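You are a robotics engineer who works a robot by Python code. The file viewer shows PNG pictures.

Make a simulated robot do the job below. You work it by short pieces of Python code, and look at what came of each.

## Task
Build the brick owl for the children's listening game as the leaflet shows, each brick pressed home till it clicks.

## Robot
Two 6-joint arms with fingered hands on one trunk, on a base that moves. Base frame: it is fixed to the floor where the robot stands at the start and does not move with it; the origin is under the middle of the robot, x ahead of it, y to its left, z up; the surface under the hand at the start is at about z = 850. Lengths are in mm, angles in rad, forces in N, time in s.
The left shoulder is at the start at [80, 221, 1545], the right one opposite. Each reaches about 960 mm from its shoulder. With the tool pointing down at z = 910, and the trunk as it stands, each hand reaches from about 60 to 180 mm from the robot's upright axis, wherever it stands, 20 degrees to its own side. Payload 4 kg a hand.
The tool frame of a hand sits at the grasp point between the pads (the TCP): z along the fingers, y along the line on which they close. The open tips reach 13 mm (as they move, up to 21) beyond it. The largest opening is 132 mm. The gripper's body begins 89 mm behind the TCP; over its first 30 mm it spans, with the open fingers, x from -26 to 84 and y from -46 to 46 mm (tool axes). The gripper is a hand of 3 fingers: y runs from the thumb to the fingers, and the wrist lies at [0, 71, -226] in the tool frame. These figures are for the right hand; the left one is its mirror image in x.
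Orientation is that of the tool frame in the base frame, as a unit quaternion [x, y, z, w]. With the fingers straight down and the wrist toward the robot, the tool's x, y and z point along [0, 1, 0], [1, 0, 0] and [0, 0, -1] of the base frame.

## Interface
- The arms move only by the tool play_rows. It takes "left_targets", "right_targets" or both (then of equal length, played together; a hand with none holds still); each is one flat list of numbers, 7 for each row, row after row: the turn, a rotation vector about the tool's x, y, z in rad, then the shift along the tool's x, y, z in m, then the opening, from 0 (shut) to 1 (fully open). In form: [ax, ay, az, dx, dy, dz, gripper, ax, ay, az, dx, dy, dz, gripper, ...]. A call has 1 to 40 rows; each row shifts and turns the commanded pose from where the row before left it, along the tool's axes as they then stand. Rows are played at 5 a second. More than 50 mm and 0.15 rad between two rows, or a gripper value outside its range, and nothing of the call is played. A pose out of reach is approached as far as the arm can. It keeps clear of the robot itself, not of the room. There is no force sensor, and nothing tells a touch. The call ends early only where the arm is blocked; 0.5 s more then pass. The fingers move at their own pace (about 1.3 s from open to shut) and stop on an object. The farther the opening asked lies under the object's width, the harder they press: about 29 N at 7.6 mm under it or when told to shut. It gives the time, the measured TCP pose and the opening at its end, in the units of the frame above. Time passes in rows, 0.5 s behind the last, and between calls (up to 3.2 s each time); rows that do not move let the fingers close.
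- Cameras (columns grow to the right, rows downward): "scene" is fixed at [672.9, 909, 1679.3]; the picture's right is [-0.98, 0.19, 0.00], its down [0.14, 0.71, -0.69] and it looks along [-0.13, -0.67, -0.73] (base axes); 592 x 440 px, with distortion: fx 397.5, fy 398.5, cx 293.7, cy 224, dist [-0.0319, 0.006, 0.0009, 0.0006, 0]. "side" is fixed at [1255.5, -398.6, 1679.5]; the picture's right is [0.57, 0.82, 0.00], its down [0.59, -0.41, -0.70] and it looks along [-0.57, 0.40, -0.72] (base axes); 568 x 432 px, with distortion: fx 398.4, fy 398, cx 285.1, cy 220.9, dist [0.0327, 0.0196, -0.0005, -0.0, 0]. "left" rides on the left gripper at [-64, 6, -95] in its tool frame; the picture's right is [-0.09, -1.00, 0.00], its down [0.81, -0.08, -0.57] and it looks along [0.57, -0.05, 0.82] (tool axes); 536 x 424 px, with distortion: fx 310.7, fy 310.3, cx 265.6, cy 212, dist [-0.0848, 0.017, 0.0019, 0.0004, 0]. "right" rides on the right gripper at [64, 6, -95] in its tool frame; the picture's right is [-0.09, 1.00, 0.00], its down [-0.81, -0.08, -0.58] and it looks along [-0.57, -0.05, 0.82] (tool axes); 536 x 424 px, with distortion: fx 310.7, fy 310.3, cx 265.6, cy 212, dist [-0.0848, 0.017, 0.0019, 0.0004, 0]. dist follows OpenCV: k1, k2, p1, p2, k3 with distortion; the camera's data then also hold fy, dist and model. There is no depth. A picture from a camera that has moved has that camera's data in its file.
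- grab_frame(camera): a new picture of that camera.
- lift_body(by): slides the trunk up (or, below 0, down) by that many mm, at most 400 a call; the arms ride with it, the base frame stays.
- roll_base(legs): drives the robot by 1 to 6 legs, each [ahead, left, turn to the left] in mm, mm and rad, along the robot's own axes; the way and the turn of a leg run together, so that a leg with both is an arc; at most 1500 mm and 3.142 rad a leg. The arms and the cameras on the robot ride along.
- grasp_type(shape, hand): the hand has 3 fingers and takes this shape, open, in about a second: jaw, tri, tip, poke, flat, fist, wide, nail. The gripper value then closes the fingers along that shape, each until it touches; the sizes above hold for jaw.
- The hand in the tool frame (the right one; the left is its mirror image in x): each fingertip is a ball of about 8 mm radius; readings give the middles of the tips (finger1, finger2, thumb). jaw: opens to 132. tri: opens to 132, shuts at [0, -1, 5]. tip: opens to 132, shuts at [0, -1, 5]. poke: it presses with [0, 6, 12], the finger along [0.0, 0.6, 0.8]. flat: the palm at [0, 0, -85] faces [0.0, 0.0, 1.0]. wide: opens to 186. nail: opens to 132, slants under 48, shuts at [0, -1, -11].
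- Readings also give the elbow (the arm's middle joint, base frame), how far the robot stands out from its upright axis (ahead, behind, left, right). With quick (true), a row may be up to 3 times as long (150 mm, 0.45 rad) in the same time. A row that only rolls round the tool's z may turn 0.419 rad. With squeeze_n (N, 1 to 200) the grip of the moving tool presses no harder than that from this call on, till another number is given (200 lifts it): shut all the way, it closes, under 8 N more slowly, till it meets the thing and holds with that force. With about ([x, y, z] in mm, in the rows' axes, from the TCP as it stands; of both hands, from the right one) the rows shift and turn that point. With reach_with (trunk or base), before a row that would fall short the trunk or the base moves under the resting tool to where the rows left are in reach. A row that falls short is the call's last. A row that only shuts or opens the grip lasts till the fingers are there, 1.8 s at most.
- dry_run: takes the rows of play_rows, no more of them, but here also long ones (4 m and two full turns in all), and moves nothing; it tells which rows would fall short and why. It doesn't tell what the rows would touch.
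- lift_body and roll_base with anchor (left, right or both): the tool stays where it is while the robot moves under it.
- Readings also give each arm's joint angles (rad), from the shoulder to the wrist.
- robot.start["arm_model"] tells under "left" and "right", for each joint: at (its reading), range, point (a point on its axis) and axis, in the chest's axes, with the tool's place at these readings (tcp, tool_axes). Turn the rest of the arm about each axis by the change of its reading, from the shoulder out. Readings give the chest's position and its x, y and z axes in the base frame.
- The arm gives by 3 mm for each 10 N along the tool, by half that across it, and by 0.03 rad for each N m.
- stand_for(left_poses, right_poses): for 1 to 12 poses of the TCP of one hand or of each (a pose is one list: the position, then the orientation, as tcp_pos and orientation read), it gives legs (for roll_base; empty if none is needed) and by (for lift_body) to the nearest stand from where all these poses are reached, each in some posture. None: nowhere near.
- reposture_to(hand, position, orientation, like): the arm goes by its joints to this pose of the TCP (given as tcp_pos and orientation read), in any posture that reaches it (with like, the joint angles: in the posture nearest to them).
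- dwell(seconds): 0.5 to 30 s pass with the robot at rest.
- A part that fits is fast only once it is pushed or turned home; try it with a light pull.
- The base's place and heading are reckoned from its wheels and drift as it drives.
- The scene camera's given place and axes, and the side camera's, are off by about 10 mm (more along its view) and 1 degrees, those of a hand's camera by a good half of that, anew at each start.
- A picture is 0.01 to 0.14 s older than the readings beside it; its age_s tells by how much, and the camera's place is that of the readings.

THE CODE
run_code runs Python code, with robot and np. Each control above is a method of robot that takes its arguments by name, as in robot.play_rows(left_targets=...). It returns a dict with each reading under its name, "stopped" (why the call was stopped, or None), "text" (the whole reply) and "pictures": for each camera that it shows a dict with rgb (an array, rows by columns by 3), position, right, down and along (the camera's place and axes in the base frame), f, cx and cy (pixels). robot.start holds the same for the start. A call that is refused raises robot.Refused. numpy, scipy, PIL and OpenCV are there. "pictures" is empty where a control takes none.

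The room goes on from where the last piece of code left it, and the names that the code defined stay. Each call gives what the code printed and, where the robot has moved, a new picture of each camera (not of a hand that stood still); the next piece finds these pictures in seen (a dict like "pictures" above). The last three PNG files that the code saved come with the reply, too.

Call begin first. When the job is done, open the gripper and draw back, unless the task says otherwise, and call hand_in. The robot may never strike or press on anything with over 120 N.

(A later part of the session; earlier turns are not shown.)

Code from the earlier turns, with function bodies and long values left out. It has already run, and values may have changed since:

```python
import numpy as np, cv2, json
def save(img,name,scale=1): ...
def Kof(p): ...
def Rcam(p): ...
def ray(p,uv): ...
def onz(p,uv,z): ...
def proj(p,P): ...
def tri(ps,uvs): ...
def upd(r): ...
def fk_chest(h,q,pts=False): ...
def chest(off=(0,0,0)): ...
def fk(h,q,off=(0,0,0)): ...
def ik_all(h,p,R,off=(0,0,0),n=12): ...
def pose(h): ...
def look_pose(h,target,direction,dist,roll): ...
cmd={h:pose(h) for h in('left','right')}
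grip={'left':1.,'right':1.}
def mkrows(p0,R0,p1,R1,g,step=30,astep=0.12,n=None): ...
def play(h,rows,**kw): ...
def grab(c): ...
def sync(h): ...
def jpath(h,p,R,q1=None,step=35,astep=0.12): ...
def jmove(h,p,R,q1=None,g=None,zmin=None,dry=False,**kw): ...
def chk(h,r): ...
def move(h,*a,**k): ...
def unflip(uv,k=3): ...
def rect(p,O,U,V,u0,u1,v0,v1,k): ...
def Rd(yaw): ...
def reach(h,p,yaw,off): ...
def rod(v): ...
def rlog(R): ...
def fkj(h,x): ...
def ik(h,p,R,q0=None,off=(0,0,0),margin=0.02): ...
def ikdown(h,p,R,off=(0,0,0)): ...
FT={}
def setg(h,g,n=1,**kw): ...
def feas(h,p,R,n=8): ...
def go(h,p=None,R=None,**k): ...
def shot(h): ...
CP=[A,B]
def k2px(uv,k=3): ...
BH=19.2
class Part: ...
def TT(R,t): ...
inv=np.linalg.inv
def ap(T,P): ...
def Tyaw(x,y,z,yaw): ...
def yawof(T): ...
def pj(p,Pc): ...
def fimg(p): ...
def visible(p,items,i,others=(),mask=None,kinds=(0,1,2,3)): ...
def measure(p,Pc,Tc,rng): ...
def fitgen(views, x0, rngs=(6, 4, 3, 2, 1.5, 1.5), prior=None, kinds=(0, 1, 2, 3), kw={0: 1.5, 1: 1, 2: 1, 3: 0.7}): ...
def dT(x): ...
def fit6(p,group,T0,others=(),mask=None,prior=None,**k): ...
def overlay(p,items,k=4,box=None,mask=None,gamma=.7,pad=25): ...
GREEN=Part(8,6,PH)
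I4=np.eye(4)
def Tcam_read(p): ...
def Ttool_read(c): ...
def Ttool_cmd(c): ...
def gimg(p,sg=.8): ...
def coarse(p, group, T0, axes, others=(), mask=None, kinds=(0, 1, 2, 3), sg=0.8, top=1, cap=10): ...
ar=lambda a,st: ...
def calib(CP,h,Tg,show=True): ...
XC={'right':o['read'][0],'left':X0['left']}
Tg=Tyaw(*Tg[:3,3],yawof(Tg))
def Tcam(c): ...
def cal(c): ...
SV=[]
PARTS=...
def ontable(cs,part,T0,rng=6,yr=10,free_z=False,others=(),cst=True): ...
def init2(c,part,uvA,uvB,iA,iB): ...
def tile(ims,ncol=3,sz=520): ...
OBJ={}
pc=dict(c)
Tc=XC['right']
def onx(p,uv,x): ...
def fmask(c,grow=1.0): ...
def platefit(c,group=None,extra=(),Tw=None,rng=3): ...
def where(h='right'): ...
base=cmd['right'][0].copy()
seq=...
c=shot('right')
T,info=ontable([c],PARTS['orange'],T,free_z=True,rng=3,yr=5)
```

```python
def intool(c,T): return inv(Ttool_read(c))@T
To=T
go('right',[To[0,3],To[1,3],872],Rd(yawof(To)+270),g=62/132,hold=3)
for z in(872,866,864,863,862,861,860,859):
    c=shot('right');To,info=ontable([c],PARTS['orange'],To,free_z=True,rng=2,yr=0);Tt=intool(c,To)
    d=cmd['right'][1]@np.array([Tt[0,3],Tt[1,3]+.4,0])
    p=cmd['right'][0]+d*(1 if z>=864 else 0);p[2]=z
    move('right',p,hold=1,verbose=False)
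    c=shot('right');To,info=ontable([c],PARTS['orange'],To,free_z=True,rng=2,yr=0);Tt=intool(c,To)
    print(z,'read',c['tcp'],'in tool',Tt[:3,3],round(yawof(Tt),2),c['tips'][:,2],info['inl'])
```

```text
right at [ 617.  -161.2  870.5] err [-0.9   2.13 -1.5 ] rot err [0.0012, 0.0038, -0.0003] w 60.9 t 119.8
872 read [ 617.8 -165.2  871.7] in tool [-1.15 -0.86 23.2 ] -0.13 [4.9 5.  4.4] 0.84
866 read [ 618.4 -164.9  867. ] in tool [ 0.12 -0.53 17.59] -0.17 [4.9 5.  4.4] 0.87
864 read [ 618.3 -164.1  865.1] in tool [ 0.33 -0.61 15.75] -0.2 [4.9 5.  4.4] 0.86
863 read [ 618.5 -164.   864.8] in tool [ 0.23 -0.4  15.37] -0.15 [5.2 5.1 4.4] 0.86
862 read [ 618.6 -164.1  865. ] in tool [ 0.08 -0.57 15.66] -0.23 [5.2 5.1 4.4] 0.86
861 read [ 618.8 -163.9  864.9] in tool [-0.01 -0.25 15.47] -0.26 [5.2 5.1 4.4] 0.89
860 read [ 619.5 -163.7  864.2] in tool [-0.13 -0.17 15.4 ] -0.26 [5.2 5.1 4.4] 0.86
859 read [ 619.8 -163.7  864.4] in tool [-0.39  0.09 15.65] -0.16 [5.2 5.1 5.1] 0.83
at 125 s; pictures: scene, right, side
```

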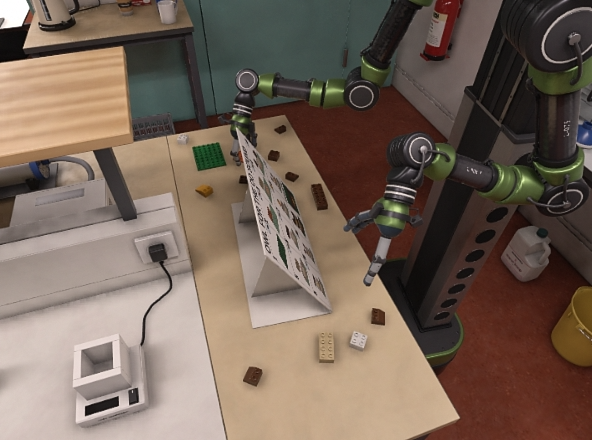

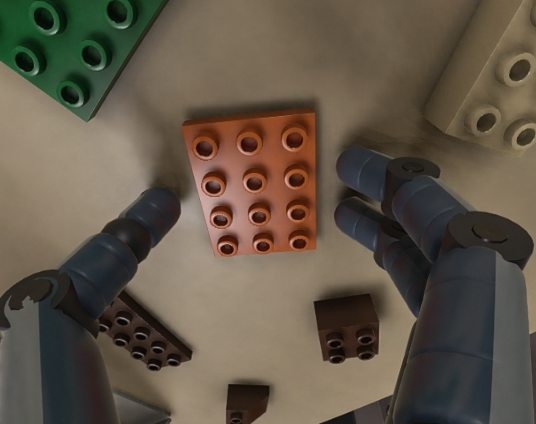

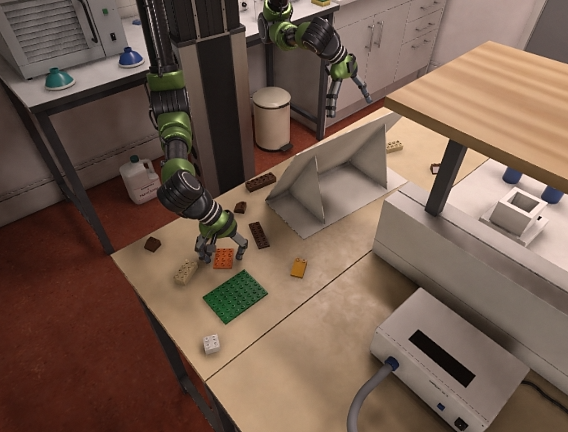

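```python
p=cmd['right'][0].copy();p[2]=863.3
move('right',p,hold=1)
setg('right',0,n=2,squeeze_n=12)
c=shot('right');print(c['w'],c['tips'].tolist(),c['tcp'])
def held(c,part,Tt,rng=2,zr=2,tilt=0,prior=None):
    X=XC[c['hand']];m=fmask(c)
    ax={0:ar(rng,.5),1:ar(rng,.5),2:ar(zr,1)}
    if tilt: ax[3]=ar(tilt,2);ax[4]=ar(tilt,2)
    T0,s0=coarse(c,[(part,I4)],inv(X)@Tt,ax,mask=m)
    T,info=fit6(c,[(part,I4)],T0,rngs=(2.5,2,1.5,1.5,1.2),mask=m,prior=prior)
    return X@T,info
FLIP=TT(np.diag([1.,-1,-1]),[0,0,0])
def hdesc(Tt):
    z=Tt[:3,2];return 'pos %s tilt(x,y) %s yaw %.2f'%(Tt[:3,3],np.degrees(z[:2]),yawof(Tt))
Th,info=held(c,PARTS['orange'],Tt);print(hdesc(Th),info)
move('right',p+[0,0,12],step=4,hold=2)
for i in range(2):
    c=shot('right');Th,info=held(c,PARTS['orange'],Th,tilt=4);print(hdesc(Th),info,c['w'],c['tips'].tolist())
    if i==0: upd(robot.dwell(seconds=3))
save(overlay(c,[(PARTS['orange'],inv(XC['right'])@Th)],k=6),'a.png')
```

```text
right at [ 617.8 -165.1  864. ] err [-1.22 -0.51  0.7 ] rot err [-0.0013, 0.0025, -0.0047] w 61.6 t 126.1
42.5 [[11.7, 30.4, 4.7], [-11.4, 30.4, 4.9], [0.4, -29.1, 3.7]] [ 619.1 -166.2  864.3]
pos [-1.65 -0.48 15.78] tilt(x,y) [ 0.21 -0.1 ] yaw -0.09 {'n': 484, 'inl': 0.91, 'med': 0.24, 'w': 0.97}
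right at [ 619.4 -167.4  875.3] err [ 0.38 -2.81  0.  ] rot err [0.0012, 0.0038, -0.0022] w 14.1 t 129.2
pos [ 0.84 -2.87 17.31] tilt(x,y) [ 2.94 -6.24] yaw 0.97 {'n': 354, 'inl': 0.8, 'med': 0.35, 'w': 0.46} 14.1 [[11.8, 16.5, 5.7], [-11.9, 16.1, 5.0], [0.2, -14.0, 3.2]]
pos [ 2.24 -1.14 19.66] tilt(x,y) [ 0.83 -3.62] yaw 1.25 {'n': 248, 'inl': 0.79, 'med': 0.34, 'w': 0.54} 0.2 [[11.9, 5.1, 3.7], [-12.3, 7.3, 3.9], [0.0, -0.8, 1.2]]
at 133 s; pictures: scene, right, side, a.png
```

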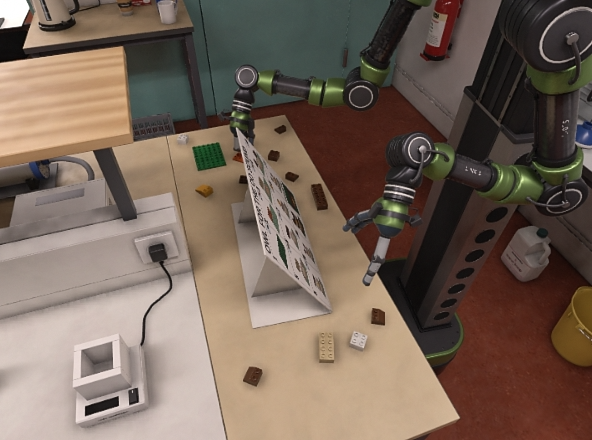

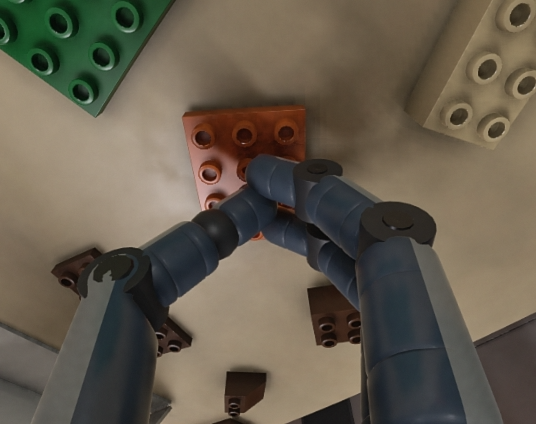

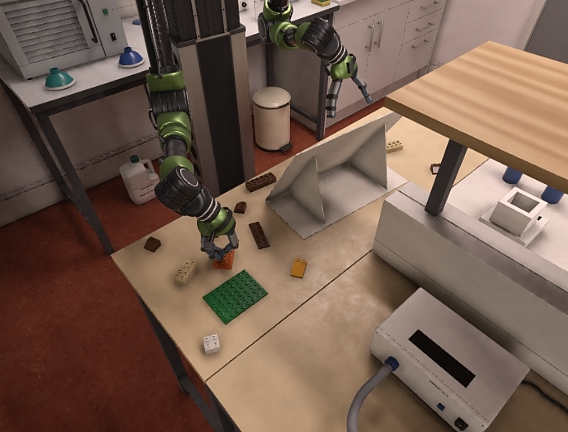

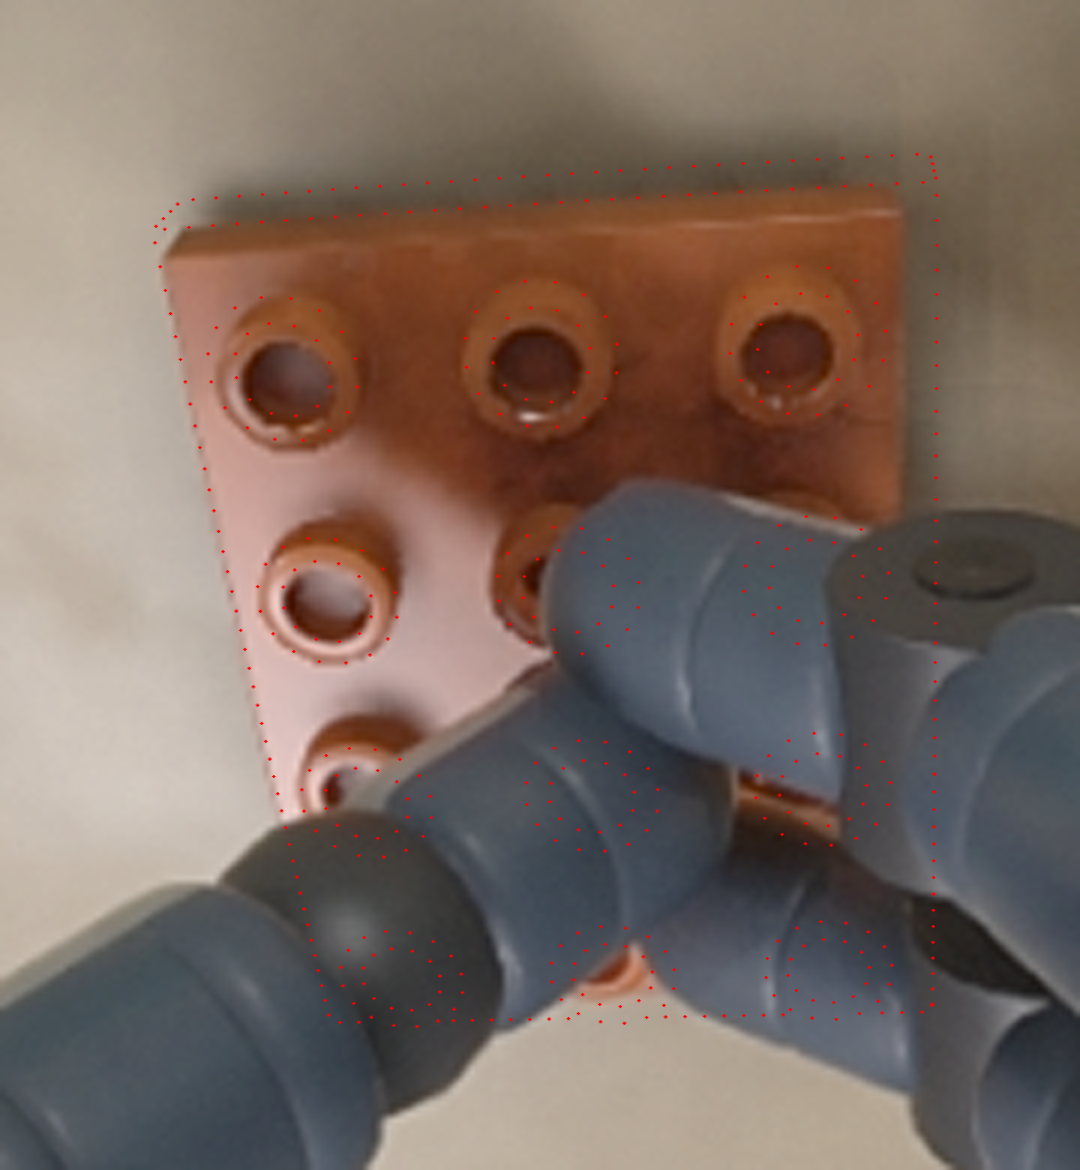

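```python
move('right',cmd['right'][0]+[0,0,30],verbose=False)
setg('right',1)
upd(robot.grasp_type(shape='nail',hand='right'));grip['right']=1
ims=[]
for w in(90,70,58,48):
    setg('right',w/132);c=shot('right');print(w,c['w'],c['tips'].tolist());ims.append(c['rgb'][110:290,90:440])
setg('right',58/132)
c=shot('right');To,info=ontable([c],PARTS['orange'],To,free_z=True,rng=3,yr=5);print(To[:3,3],yawof(To),info)
save(np.vstack([np.hstack(ims[:2]),np.hstack(ims[2:])]),'a.png',2.3)
```

```text
90 91.7 [[12.6, 52.8, 6.1], [-12.1, 52.6, 6.8], [0.5, -54.1, 4.4]]
70 70.8 [[12.3, 42.3, 5.0], [-12.2, 41.9, 5.1], [0.0, -42.7, 2.5]]
58 58.5 [[11.8, 37.0, -4.6], [-11.8, 36.9, -3.9], [0.6, -37.9, -4.7]]
48 48.0 [[11.6, 31.4, -11.0], [-11.9, 32.5, -11.3], [-0.1, -32.9, -12.1]]
[ 620.55 -163.18  848.31] -36.39237700020601 {'n': 519, 'inl': 0.85, 'med': 0.27, 'w': 1.03}
at 142 s; pictures: scene, right, side, a.png
```

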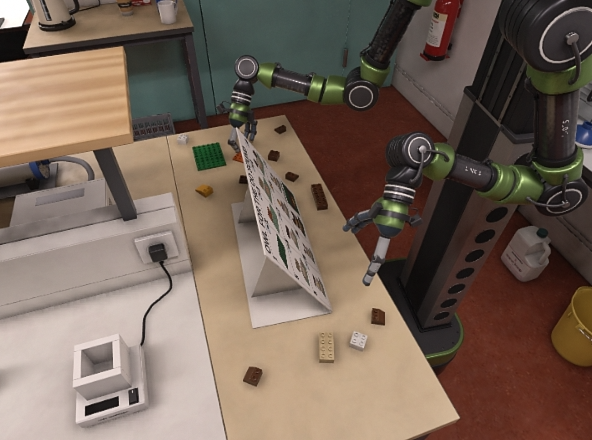

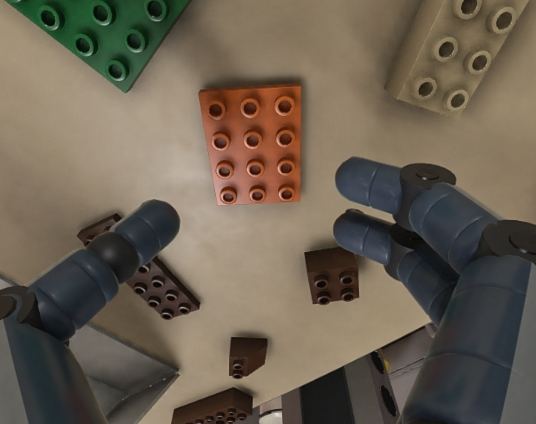

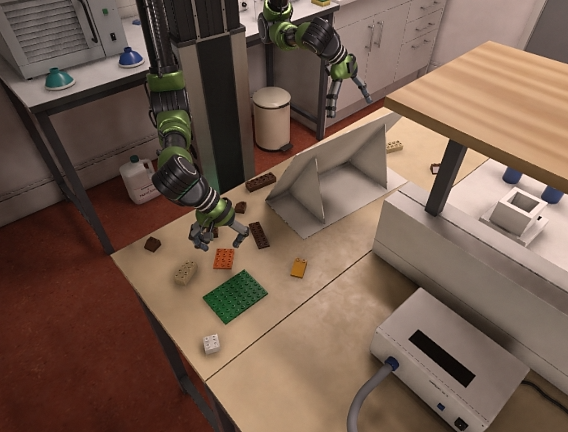

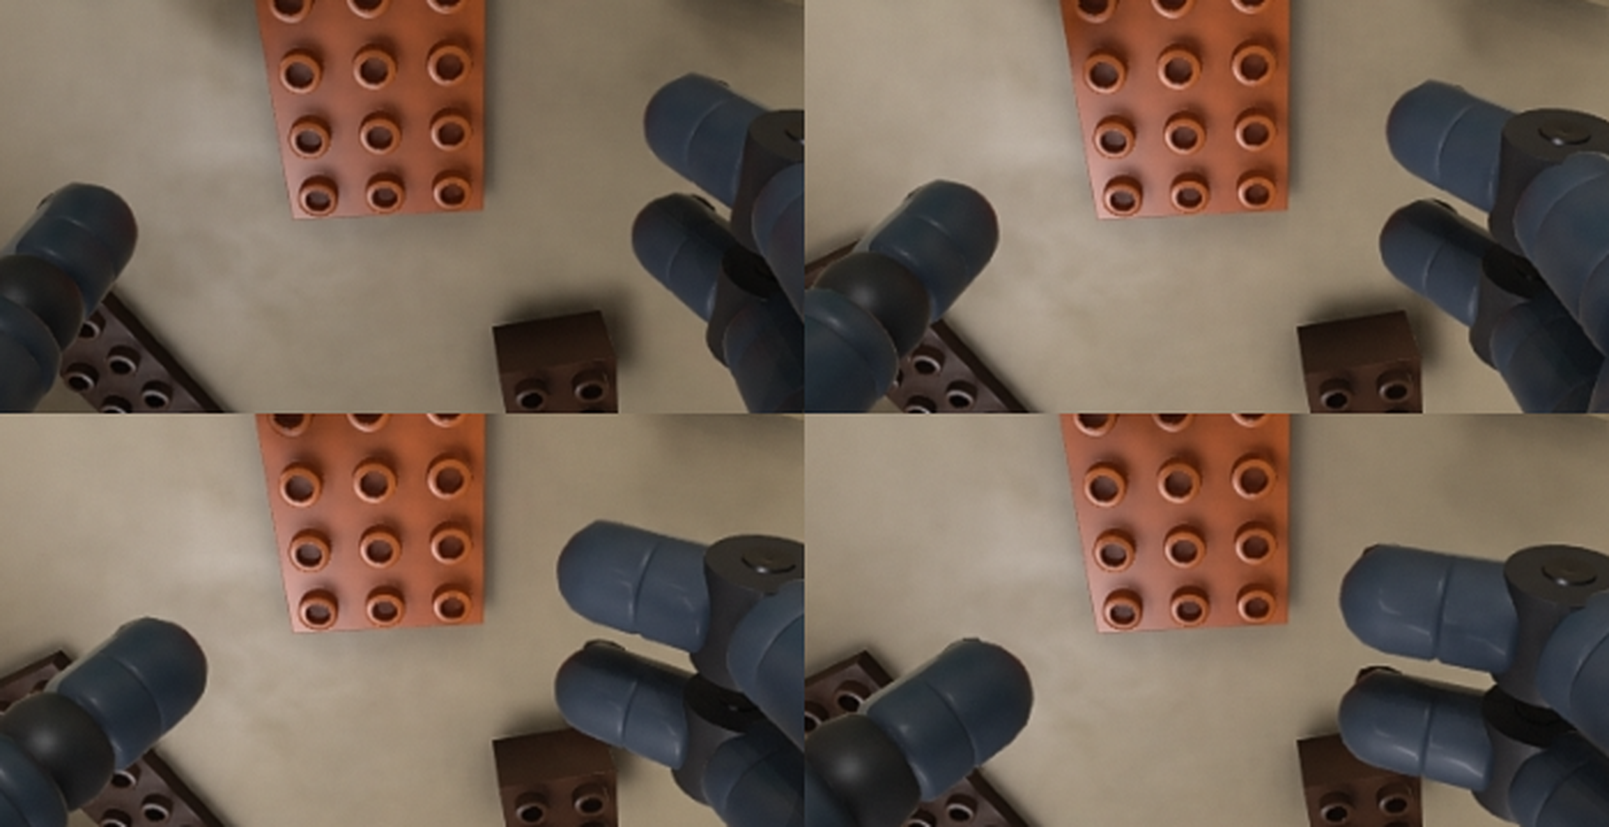

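```python
setg('right',51/132)
go('right',[To[0,3],To[1,3],868],Rd(yawof(To)+270),hold=3)
for z in(868,862,858,855,852,850,849,848,847):
    c=shot('right');To,info=ontable([c],PARTS['orange'],To,free_z=True,rng=2,yr=0);Tt=intool(c,To)
    d=cmd['right'][1]@np.array([Tt[0,3],Tt[1,3]+.5,0])
    p=cmd['right'][0]+d*(.8 if z>=855 else 0);p[2]=z
    move('right',p,hold=1,verbose=False)
    c=shot('right');To,info=ontable([c],PARTS['orange'],To,free_z=True,rng=2,yr=0);Tt=intool(c,To)
    print(z,'read',c['tcp'],'in tool',Tt[:3,3],round(yawof(Tt),2),c['tips'][:,1:].tolist(),info['inl'])
    if c['tcp'][2]-z>2.8: break
save(c['rgb'][60:300,90:440],'a.png',4)
```

```text
right at [ 621.  -162.2  869.2] err [0.45 0.98 1.2 ] rot err [0.0019, 0.0057, 0.0068] w 51.1 t 144.5
868 read [ 620.2 -163.1  868.2] in tool [-0.07 -0.16 19.64] 0.45 [[33.6, -9.3], [33.0, -9.0], [-33.6, -9.7]] 0.82
862 read [ 619.3 -163.1  862.4] in tool [ 0.09 -0.12 13.83] 0.47 [[33.6, -9.3], [33.0, -9.0], [-33.6, -9.7]] 0.81
858 read [ 619.6 -165.2  857.9] in tool [-0.42 -1.    9.28] 0.53 [[33.6, -9.3], [33.0, -9.0], [-33.6, -9.7]] 0.83
855 read [ 618.7 -164.   855.4] in tool [ 0.61 -0.62  6.41] 0.55 [[33.6, -9.3], [33.0, -9.0], [-33.6, -9.7]] 0.85
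852 read [ 619.  -162.5  852.3] in tool [ 0.96 -0.76  3.01] 0.62 [[33.6, -9.3], [33.0, -9.0], [-33.6, -9.7]] 0.84
850 read [ 619.1 -163.3  850.4] in tool [ 0.36 -0.47  1.5 ] 0.56 [[33.6, -9.3], [33.0, -9.0], [-33.6, -9.7]] 0.87
849 read [ 619.2 -163.2  850.4] in tool [ 0.4  -0.27  1.38] 0.64 [[33.6, -9.3], [33.0, -9.0], [-33.6, -9.7]] 0.88
848 read [ 619.2 -163.1  850.3] in tool [ 0.41 -0.21  1.29] 0.66 [[34.6, -9.0], [34.2, -9.5], [-33.6, -9.7]] 0.88
847 read [ 619.2 -163.2  850.2] in tool [ 0.42 -0.24  1.23] 0.66 [[33.4, -8.7], [34.2, -9.5], [-33.6, -9.7]] 0.89
at 150 s; pictures: scene, right, side, a.png
```

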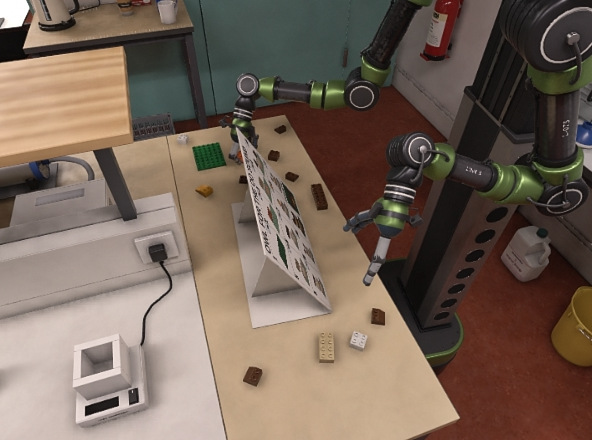

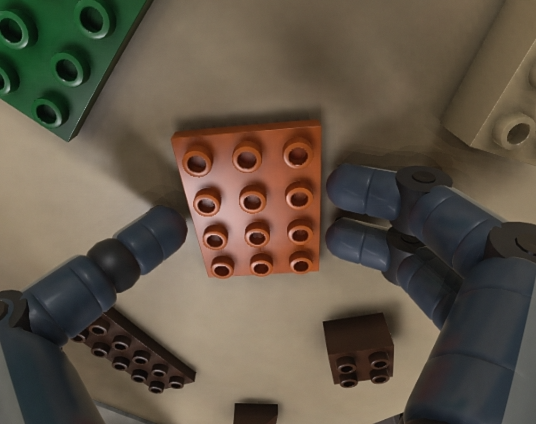

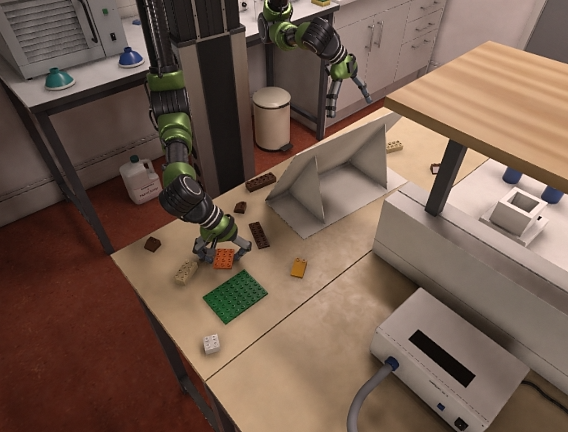

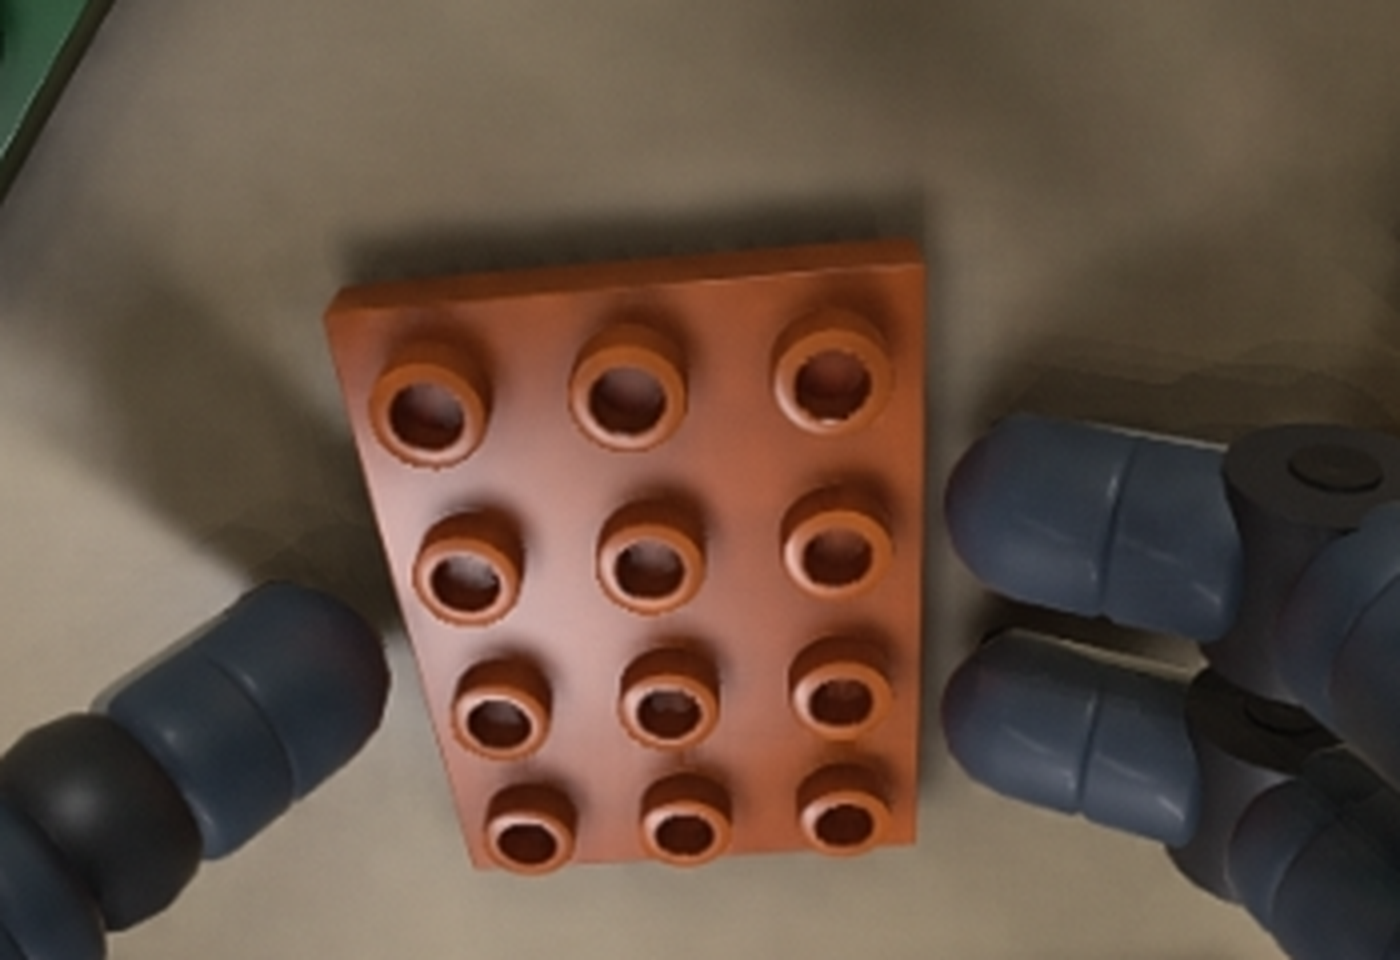

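```python
setg('right',0,n=2,squeeze_n=5)
c=shot('right');print(c['w'],c['tips'].tolist(),c['tcp'])
Th,info=held(c,PARTS['orange'],Tt);print(hdesc(Th),info)
c0=c
move('right',cmd['right'][0]+[0,0,8],step=8,hold=1)
c=shot('right');Th,info=held(c,PARTS['orange'],Th,zr=4,tilt=4);print(hdesc(Th),info,c['w'],c['tips'].tolist())
save(np.vstack([c0['rgb'][100:300,90:440],c['rgb'][100:300,90:440]]),'a.png',3)
```

```text
42.2 [[12.2, 28.0, -10.6], [-11.9, 28.1, -11.3], [-0.6, -30.9, -11.6]] [ 619.2 -163.2  848.8]
pos [-0.05 -2.15 -0.23] tilt(x,y) [ 0.13 -0.21] yaw -0.05 {'n': 476, 'inl': 0.94, 'med': 0.23, 'w': 0.98}
right at [ 618.  -163.9  854.1] err [-0.93 -0.06 -0.9 ] rot err [0.0031, 0.0032, 0.0049] w 30.8 t 152.2
pos [ 0.24 -2.91  5.99] tilt(x,y) [0.07 0.05] yaw -0.80 {'n': 428, 'inl': 0.93, 'med': 0.25, 'w': 0.94} 30.8 [[12.2, 23.5, -10.9], [-12.1, 23.2, -10.8], [-0.2, -23.6, -12.7]]
at 152 s; pictures: scene, right, side, a.png
```

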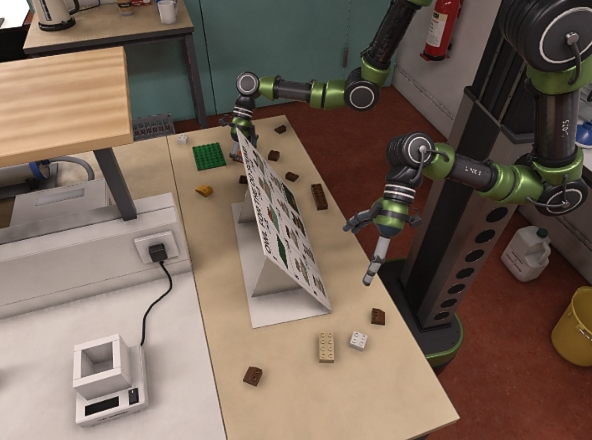

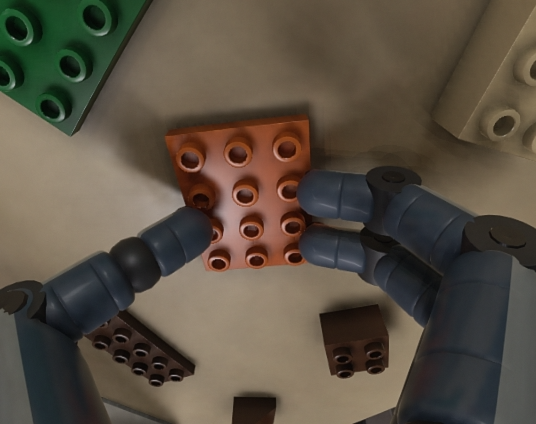

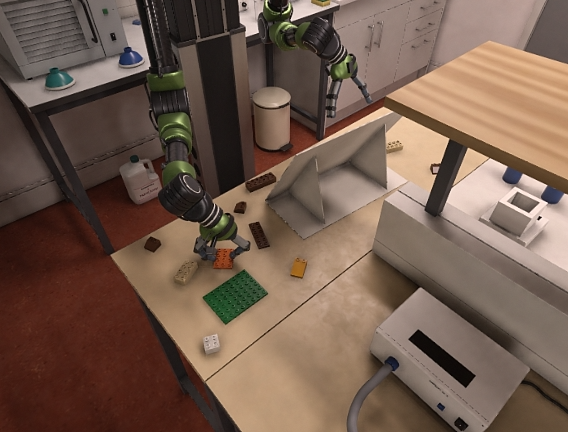

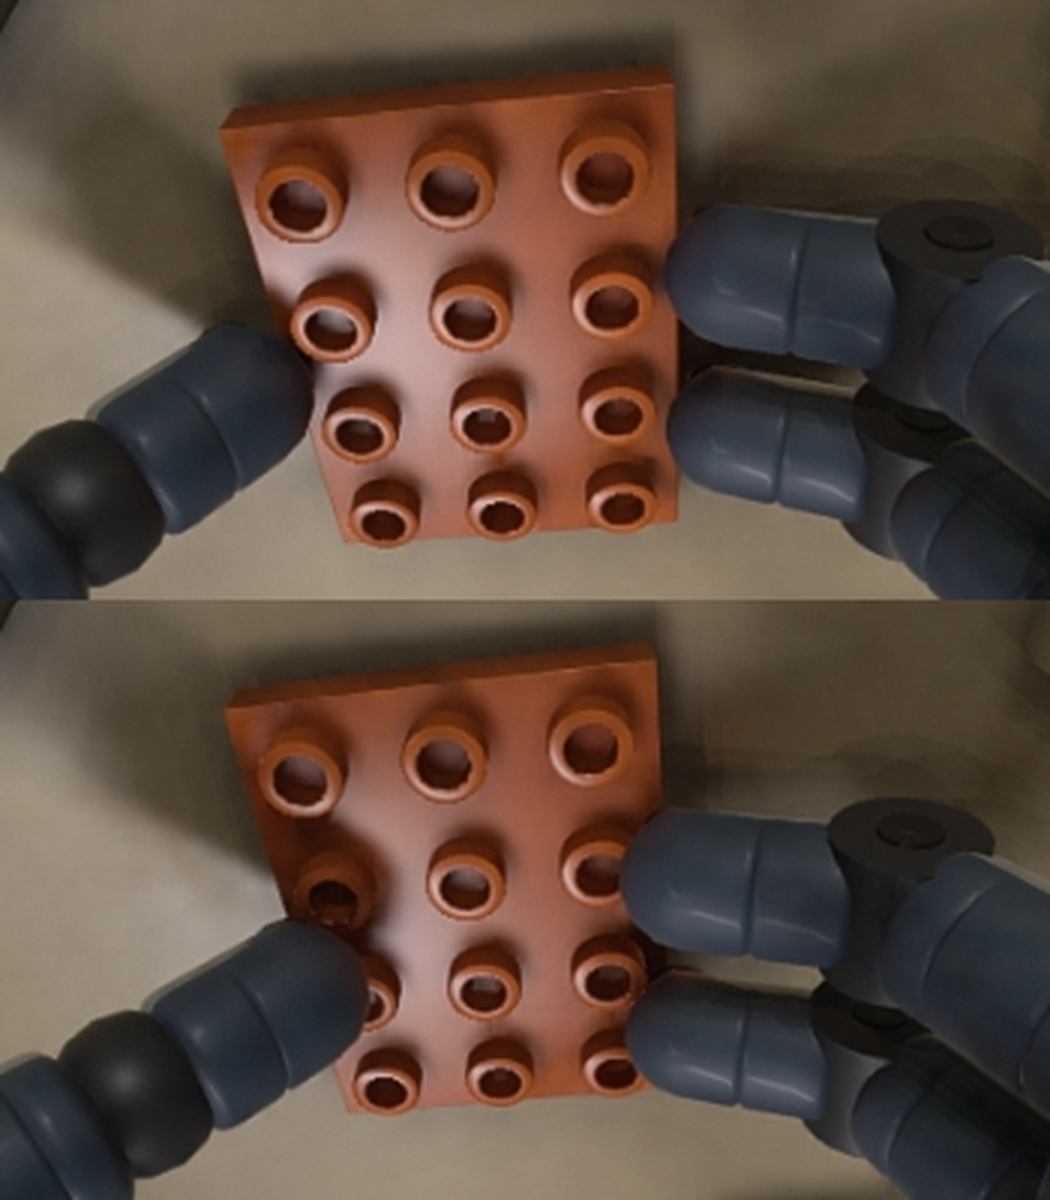

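```python
upd(robot.dwell(seconds=1));c=shot('right');Th,info=held(c,PARTS['orange'],Th);print(hdesc(Th),c['w'],c['tips'].tolist())
move('right',cmd['right'][0]+[0,0,0],g=48/132,n=1,hold=1,verbose=False)
move('right',cmd['right'][0]+[0,0,35],verbose=False)
upd(robot.grasp_type(shape='jaw',hand='right'));setg('right',60/132)
def center_on(h,part,T,ofs,yawoff,z,iters=2,others=(),verbose=True,tol=.4):
    # bring the tool over the part so that the part's origin is at tool (x,y)=ofs
    for i in range(iters+1):
        c=shot(h);T,info=ontable([c],part,T,free_z=True,rng=2.5,yr=2.5,others=others);Tt=intool(c,T)
        e=np.array([Tt[0,3]-ofs[0],Tt[1,3]-ofs[1],0]);p0,R0=cmd[h]
        ytool=np.degrees(np.arctan2(c['Rt'][1,1],c['Rt'][0,1]));dy=(yawof(T)+yawoff-ytool+180)%360-180
        if verbose: print(' z',c['tcp'][2],'in tool',Tt[:3,3],'dyaw %.2f'%dy,info['inl'],info['w'])
        if i==iters or (np.abs(e).max()<tol and abs(dy)<.5 and abs(p0[2]-z)<.01): break
        p=p0+R0@e;p[2]=z;move(h,p,rod([0,0,np.radians(dy)])@R0,hold=2,verbose=False,step=12)
    return T,Tt,c
To,Tt,c=center_on('right',PARTS['orange'],To,(-8,-.5),270,872,iters=2)
To,Tt,c=center_on('right',PARTS['orange'],To,(-8,-.5),270,865.3,iters=2)
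```

```text
pos [-0.08 -2.62  6.18] tilt(x,y) [0.06 0.01] yaw -1.37 29.8 [[12.2, 23.5, -10.9], [-12.1, 23.2, -10.8], [0.2, -22.7, -12.4]]
 z 890.7 in tool [-0.06 -2.37 41.48] dyaw 1.49 0.86 1.05
 z 872.7 in tool [-7.85 -1.43 24.22] dyaw 0.43 0.86 1.05
 z 871.7 in tool [-8.5  -0.24 23.29] dyaw -0.00 0.84 1.04
 z 871.7 in tool [-8.49 -0.24 23.29] dyaw -0.01 0.85 1.04
 z 866.4 in tool [-9.13 -1.7  17.52] dyaw -0.03 0.86 1.05
 z 865.6 in tool [-7.37 -0.43 16.77] dyaw 0.08 0.85 1.04
at 162 s; pictures: scene, right, side
```

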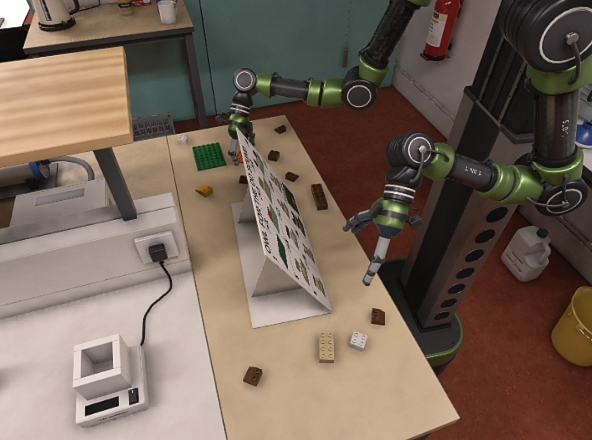

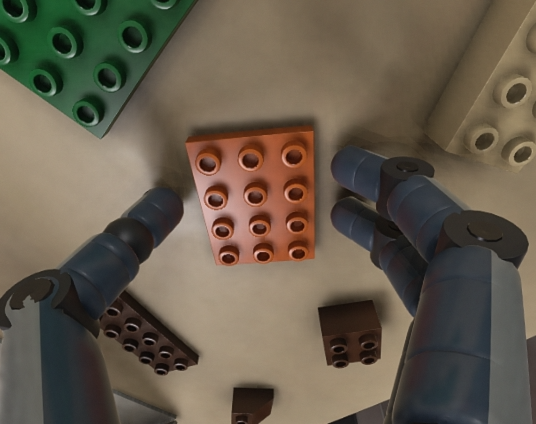

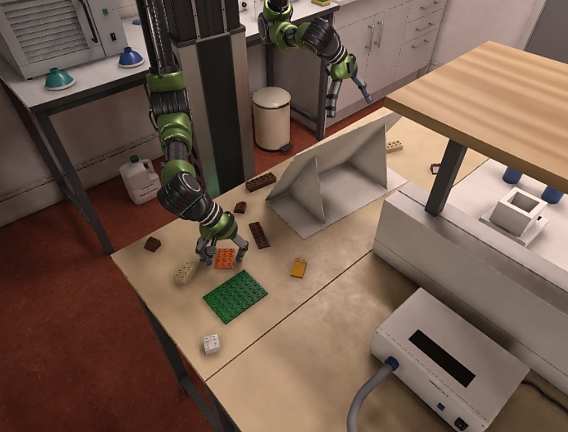

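```python
setg('right',0,n=2,squeeze_n=12)
c=shot('right');Th,info=held(c,PARTS['orange'],Tt);print(hdesc(Th),info['inl'],c['w'],c['tips'].tolist(),c['tcp'])
c0=c
for i in range(4):
    move('right',cmd['right'][0]+[0,0,1.5],verbose=False)
    c=shot('right');Th,info=held(c,PARTS['orange'],Th,zr=3,tilt=2);print(hdesc(Th),info['inl'],c['w'],c['tips'].tolist(),c['tcp'])
    if c['w']<30:break
save(np.vstack([c0['rgb'][100:300,90:440],c['rgb'][100:300,90:440]]),'a.png',3)
```

```text
pos [-7.43 -0.53 17.46] tilt(x,y) [ 0.37 -0.27] yaw -0.03 0.88 39.0 [[12.5, 27.9, 6.0], [-12.3, 27.9, 5.1], [-0.6, -28.1, 4.0]] [ 626.2 -166.2  866.2]
pos [-7.39 -0.49 19.65] tilt(x,y) [ 0.44 -0.3 ] yaw 0.00 0.87 37.8 [[12.0, 26.5, 5.5], [-11.6, 26.2, 4.4], [-0.1, -26.8, 3.3]] [ 627.3 -165.4  868.3]
pos [-7.4  -0.22 20.18] tilt(x,y) [ 0.47 -0.39] yaw 0.05 0.9 35.7 [[11.8, 25.7, 5.5], [-11.6, 26.2, 4.4], [-0.2, -25.8, 4.4]] [ 627.5 -165.2  868.8]
pos [-7.24 -0.21 20.3 ] tilt(x,y) [ 0.31 -0.44] yaw 0.53 0.89 36.3 [[11.8, 25.7, 5.5], [-11.6, 26.2, 4.4], [-0.3, -25.3, 2.2]] [ 626.1 -163.9  870.1]
pos [-7.32 -0.62 23.4 ] tilt(x,y) [0.47 0.07] yaw 1.57 0.88 29.6 [[12.0, 22.6, 4.3], [-12.2, 21.6, 4.0], [0.2, -19.5, 3.5]] [ 625.6 -164.8  871.9]
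at 166 s; pictures: scene, right, side, a.png
```

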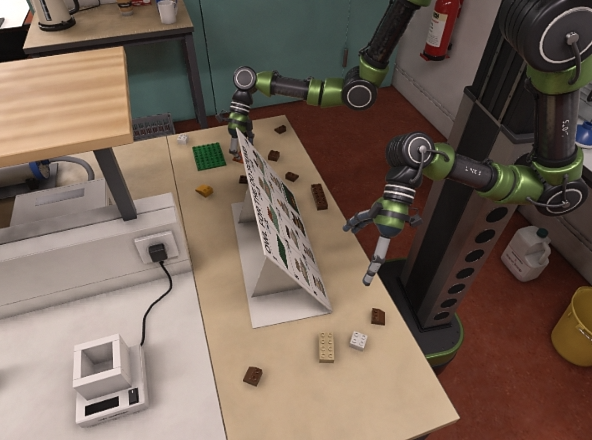

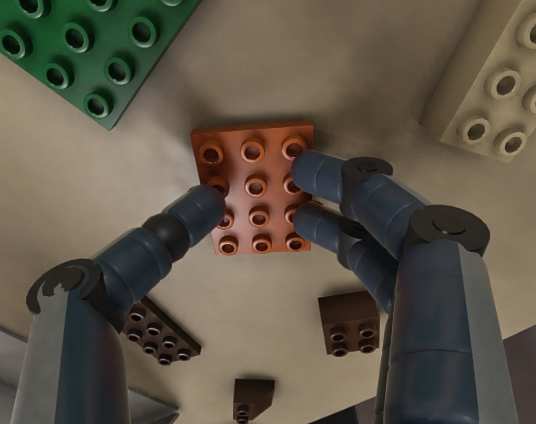

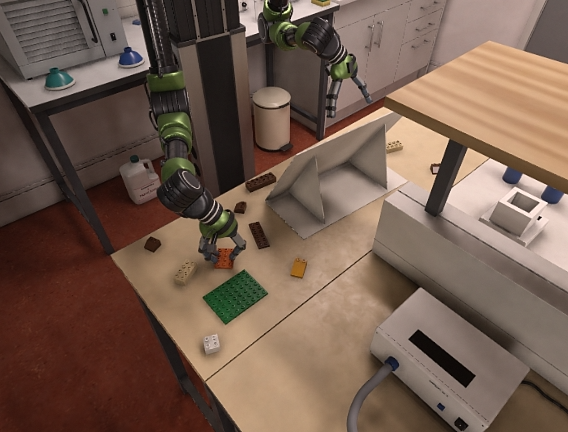

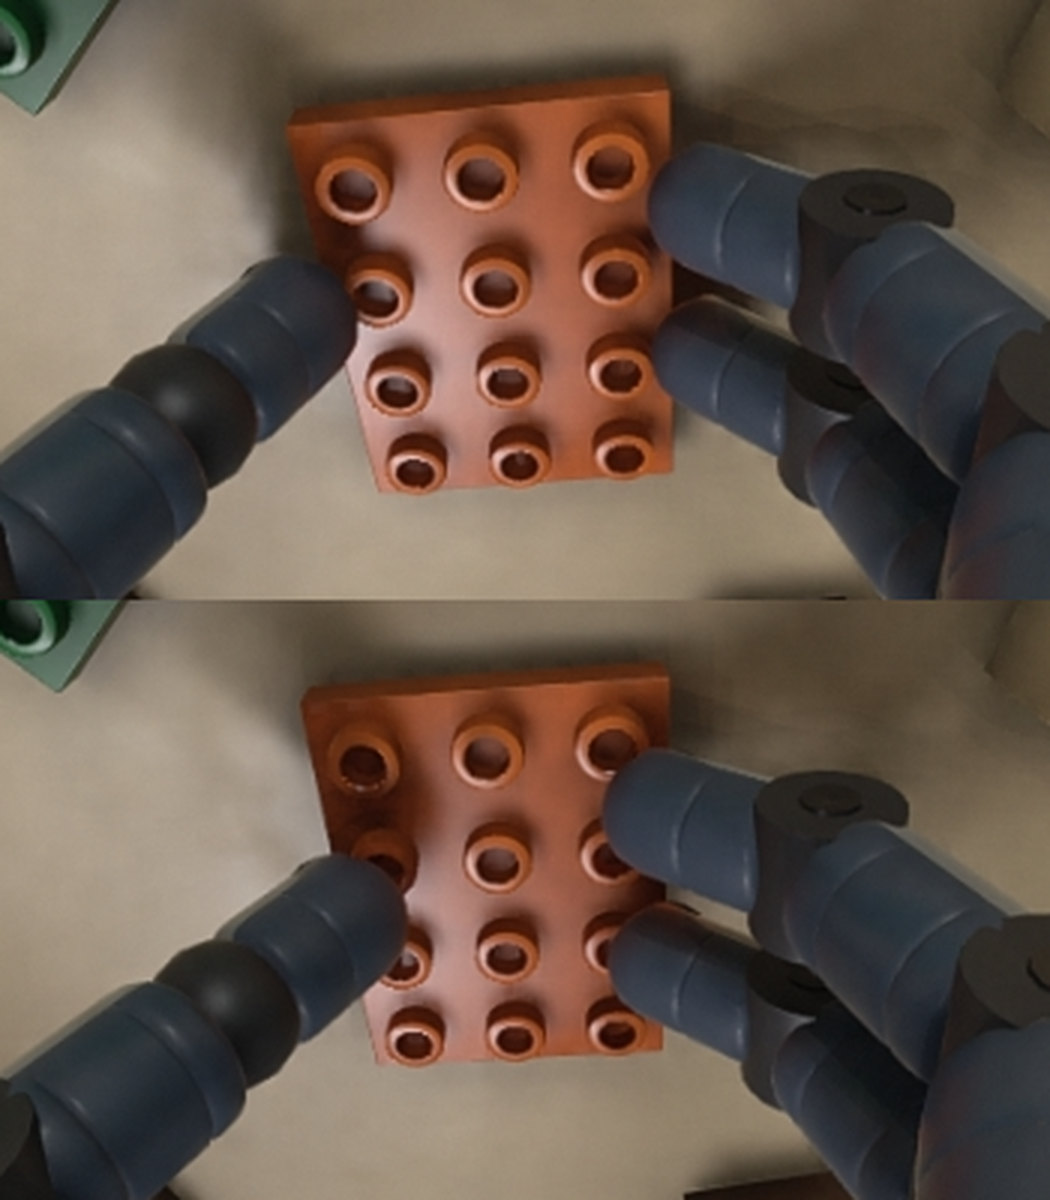

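```python
setg('right',55/132)
move('right',cmd['right'][0]+[0,0,35],verbose=False)
c=shot('right');To,info=ontable([c],PARTS['orange'],To,free_z=True,rng=3,yr=5);OBJ['orange'][1]=To;print(To[:3,3],yawof(To),info)
T=OBJ['tanR'][1]
go('right',[T[0,3],T[1,3],905],Rd(yawof(T)+270),g=50/132,hold=2)
T,Tt,c=center_on('right',PARTS['tan'],T,(0,-.5),270,880,iters=2)
T,Tt,c=center_on('right',PARTS['tan'],T,(0,-.5),270,868,iters=2)
setg('right',0,n=2,squeeze_n=5)
c=shot('right');Th,info=held(c,PARTS['tan'],Tt);print(hdesc(Th),info['inl'],c['w'],c['tips'].tolist(),c['tcp'])
move('right',cmd['right'][0]+[0,0,6],verbose=False,hold=1)
c=shot('right');Th,info=held(c,PARTS['tan'],Th,zr=3);print(hdesc(Th),info['inl'],c['w'],c['tips'].tolist(),c['tcp'])
upd(robot.dwell(seconds=4))
c=shot('right');Th,info=held(c,PARTS['tan'],Th,zr=3);print(hdesc(Th),info['inl'],c['w'],c['tips'].tolist(),c['tcp'])
save(overlay(c,[(PARTS['tan'],inv(XC['right'])@Th)],k=6),'a.png')
```

```text
[ 619.51 -159.87  848.32] -35.97945663784828 {'n': 517, 'inl': 0.87, 'med': 0.26, 'w': 1.03}
right at [ 610.3 -267.3  903.7] err [-0.94 -0.86 -1.3 ] rot err [0.0036, 0.0026, 0.0003] w 50.7 t 169.1
 z 903.7 in tool [-0.94 -0.08 55.49] dyaw -0.07 0.82 1.07
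 z 881.7 in tool [-1.17 -1.28 31.65] dyaw -0.10 0.86 1.1
 z 879.5 in tool [-0.52 -0.36 31.06] dyaw -0.16 0.86 1.1
 z 879.5 in tool [-0.51 -0.36 31.04] dyaw -0.17 0.86 1.11
 z 869.3 in tool [ 0.38  0.62 19.98] dyaw -0.06 0.86 1.08
 z 868.6 in tool [ 0.37 -1.02 20.2 ] dyaw -0.09 0.89 1.08
pos [ 0.38 -1.05 19.66] tilt(x,y) [-0.32  0.09] yaw -0.16 0.92 28.7 [[11.7, 21.4, 5.3], [-12.0, 22.2, 4.8], [-0.7, -22.7, 4.0]] [ 609.3 -265.8  868.6]
pos [ 0.6  -1.07 19.68] tilt(x,y) [-1.12  0.22] yaw -0.19 0.94 28.6 [[11.7, 21.4, 5.3], [-12.0, 22.2, 4.8], [-0.7, -22.7, 4.0]] [ 609.1 -266.7  873.4]
pos [ 0.6  -1.07 19.68] tilt(x,y) [-1.13  0.24] yaw -0.20 0.93 28.6 [[11.7, 21.4, 5.3], [-12.0, 22.2, 4.8], [-0.7, -22.7, 4.0]] [ 609.2 -266.8  873.5]
at 179 s; pictures: scene, right, side, a.png
```

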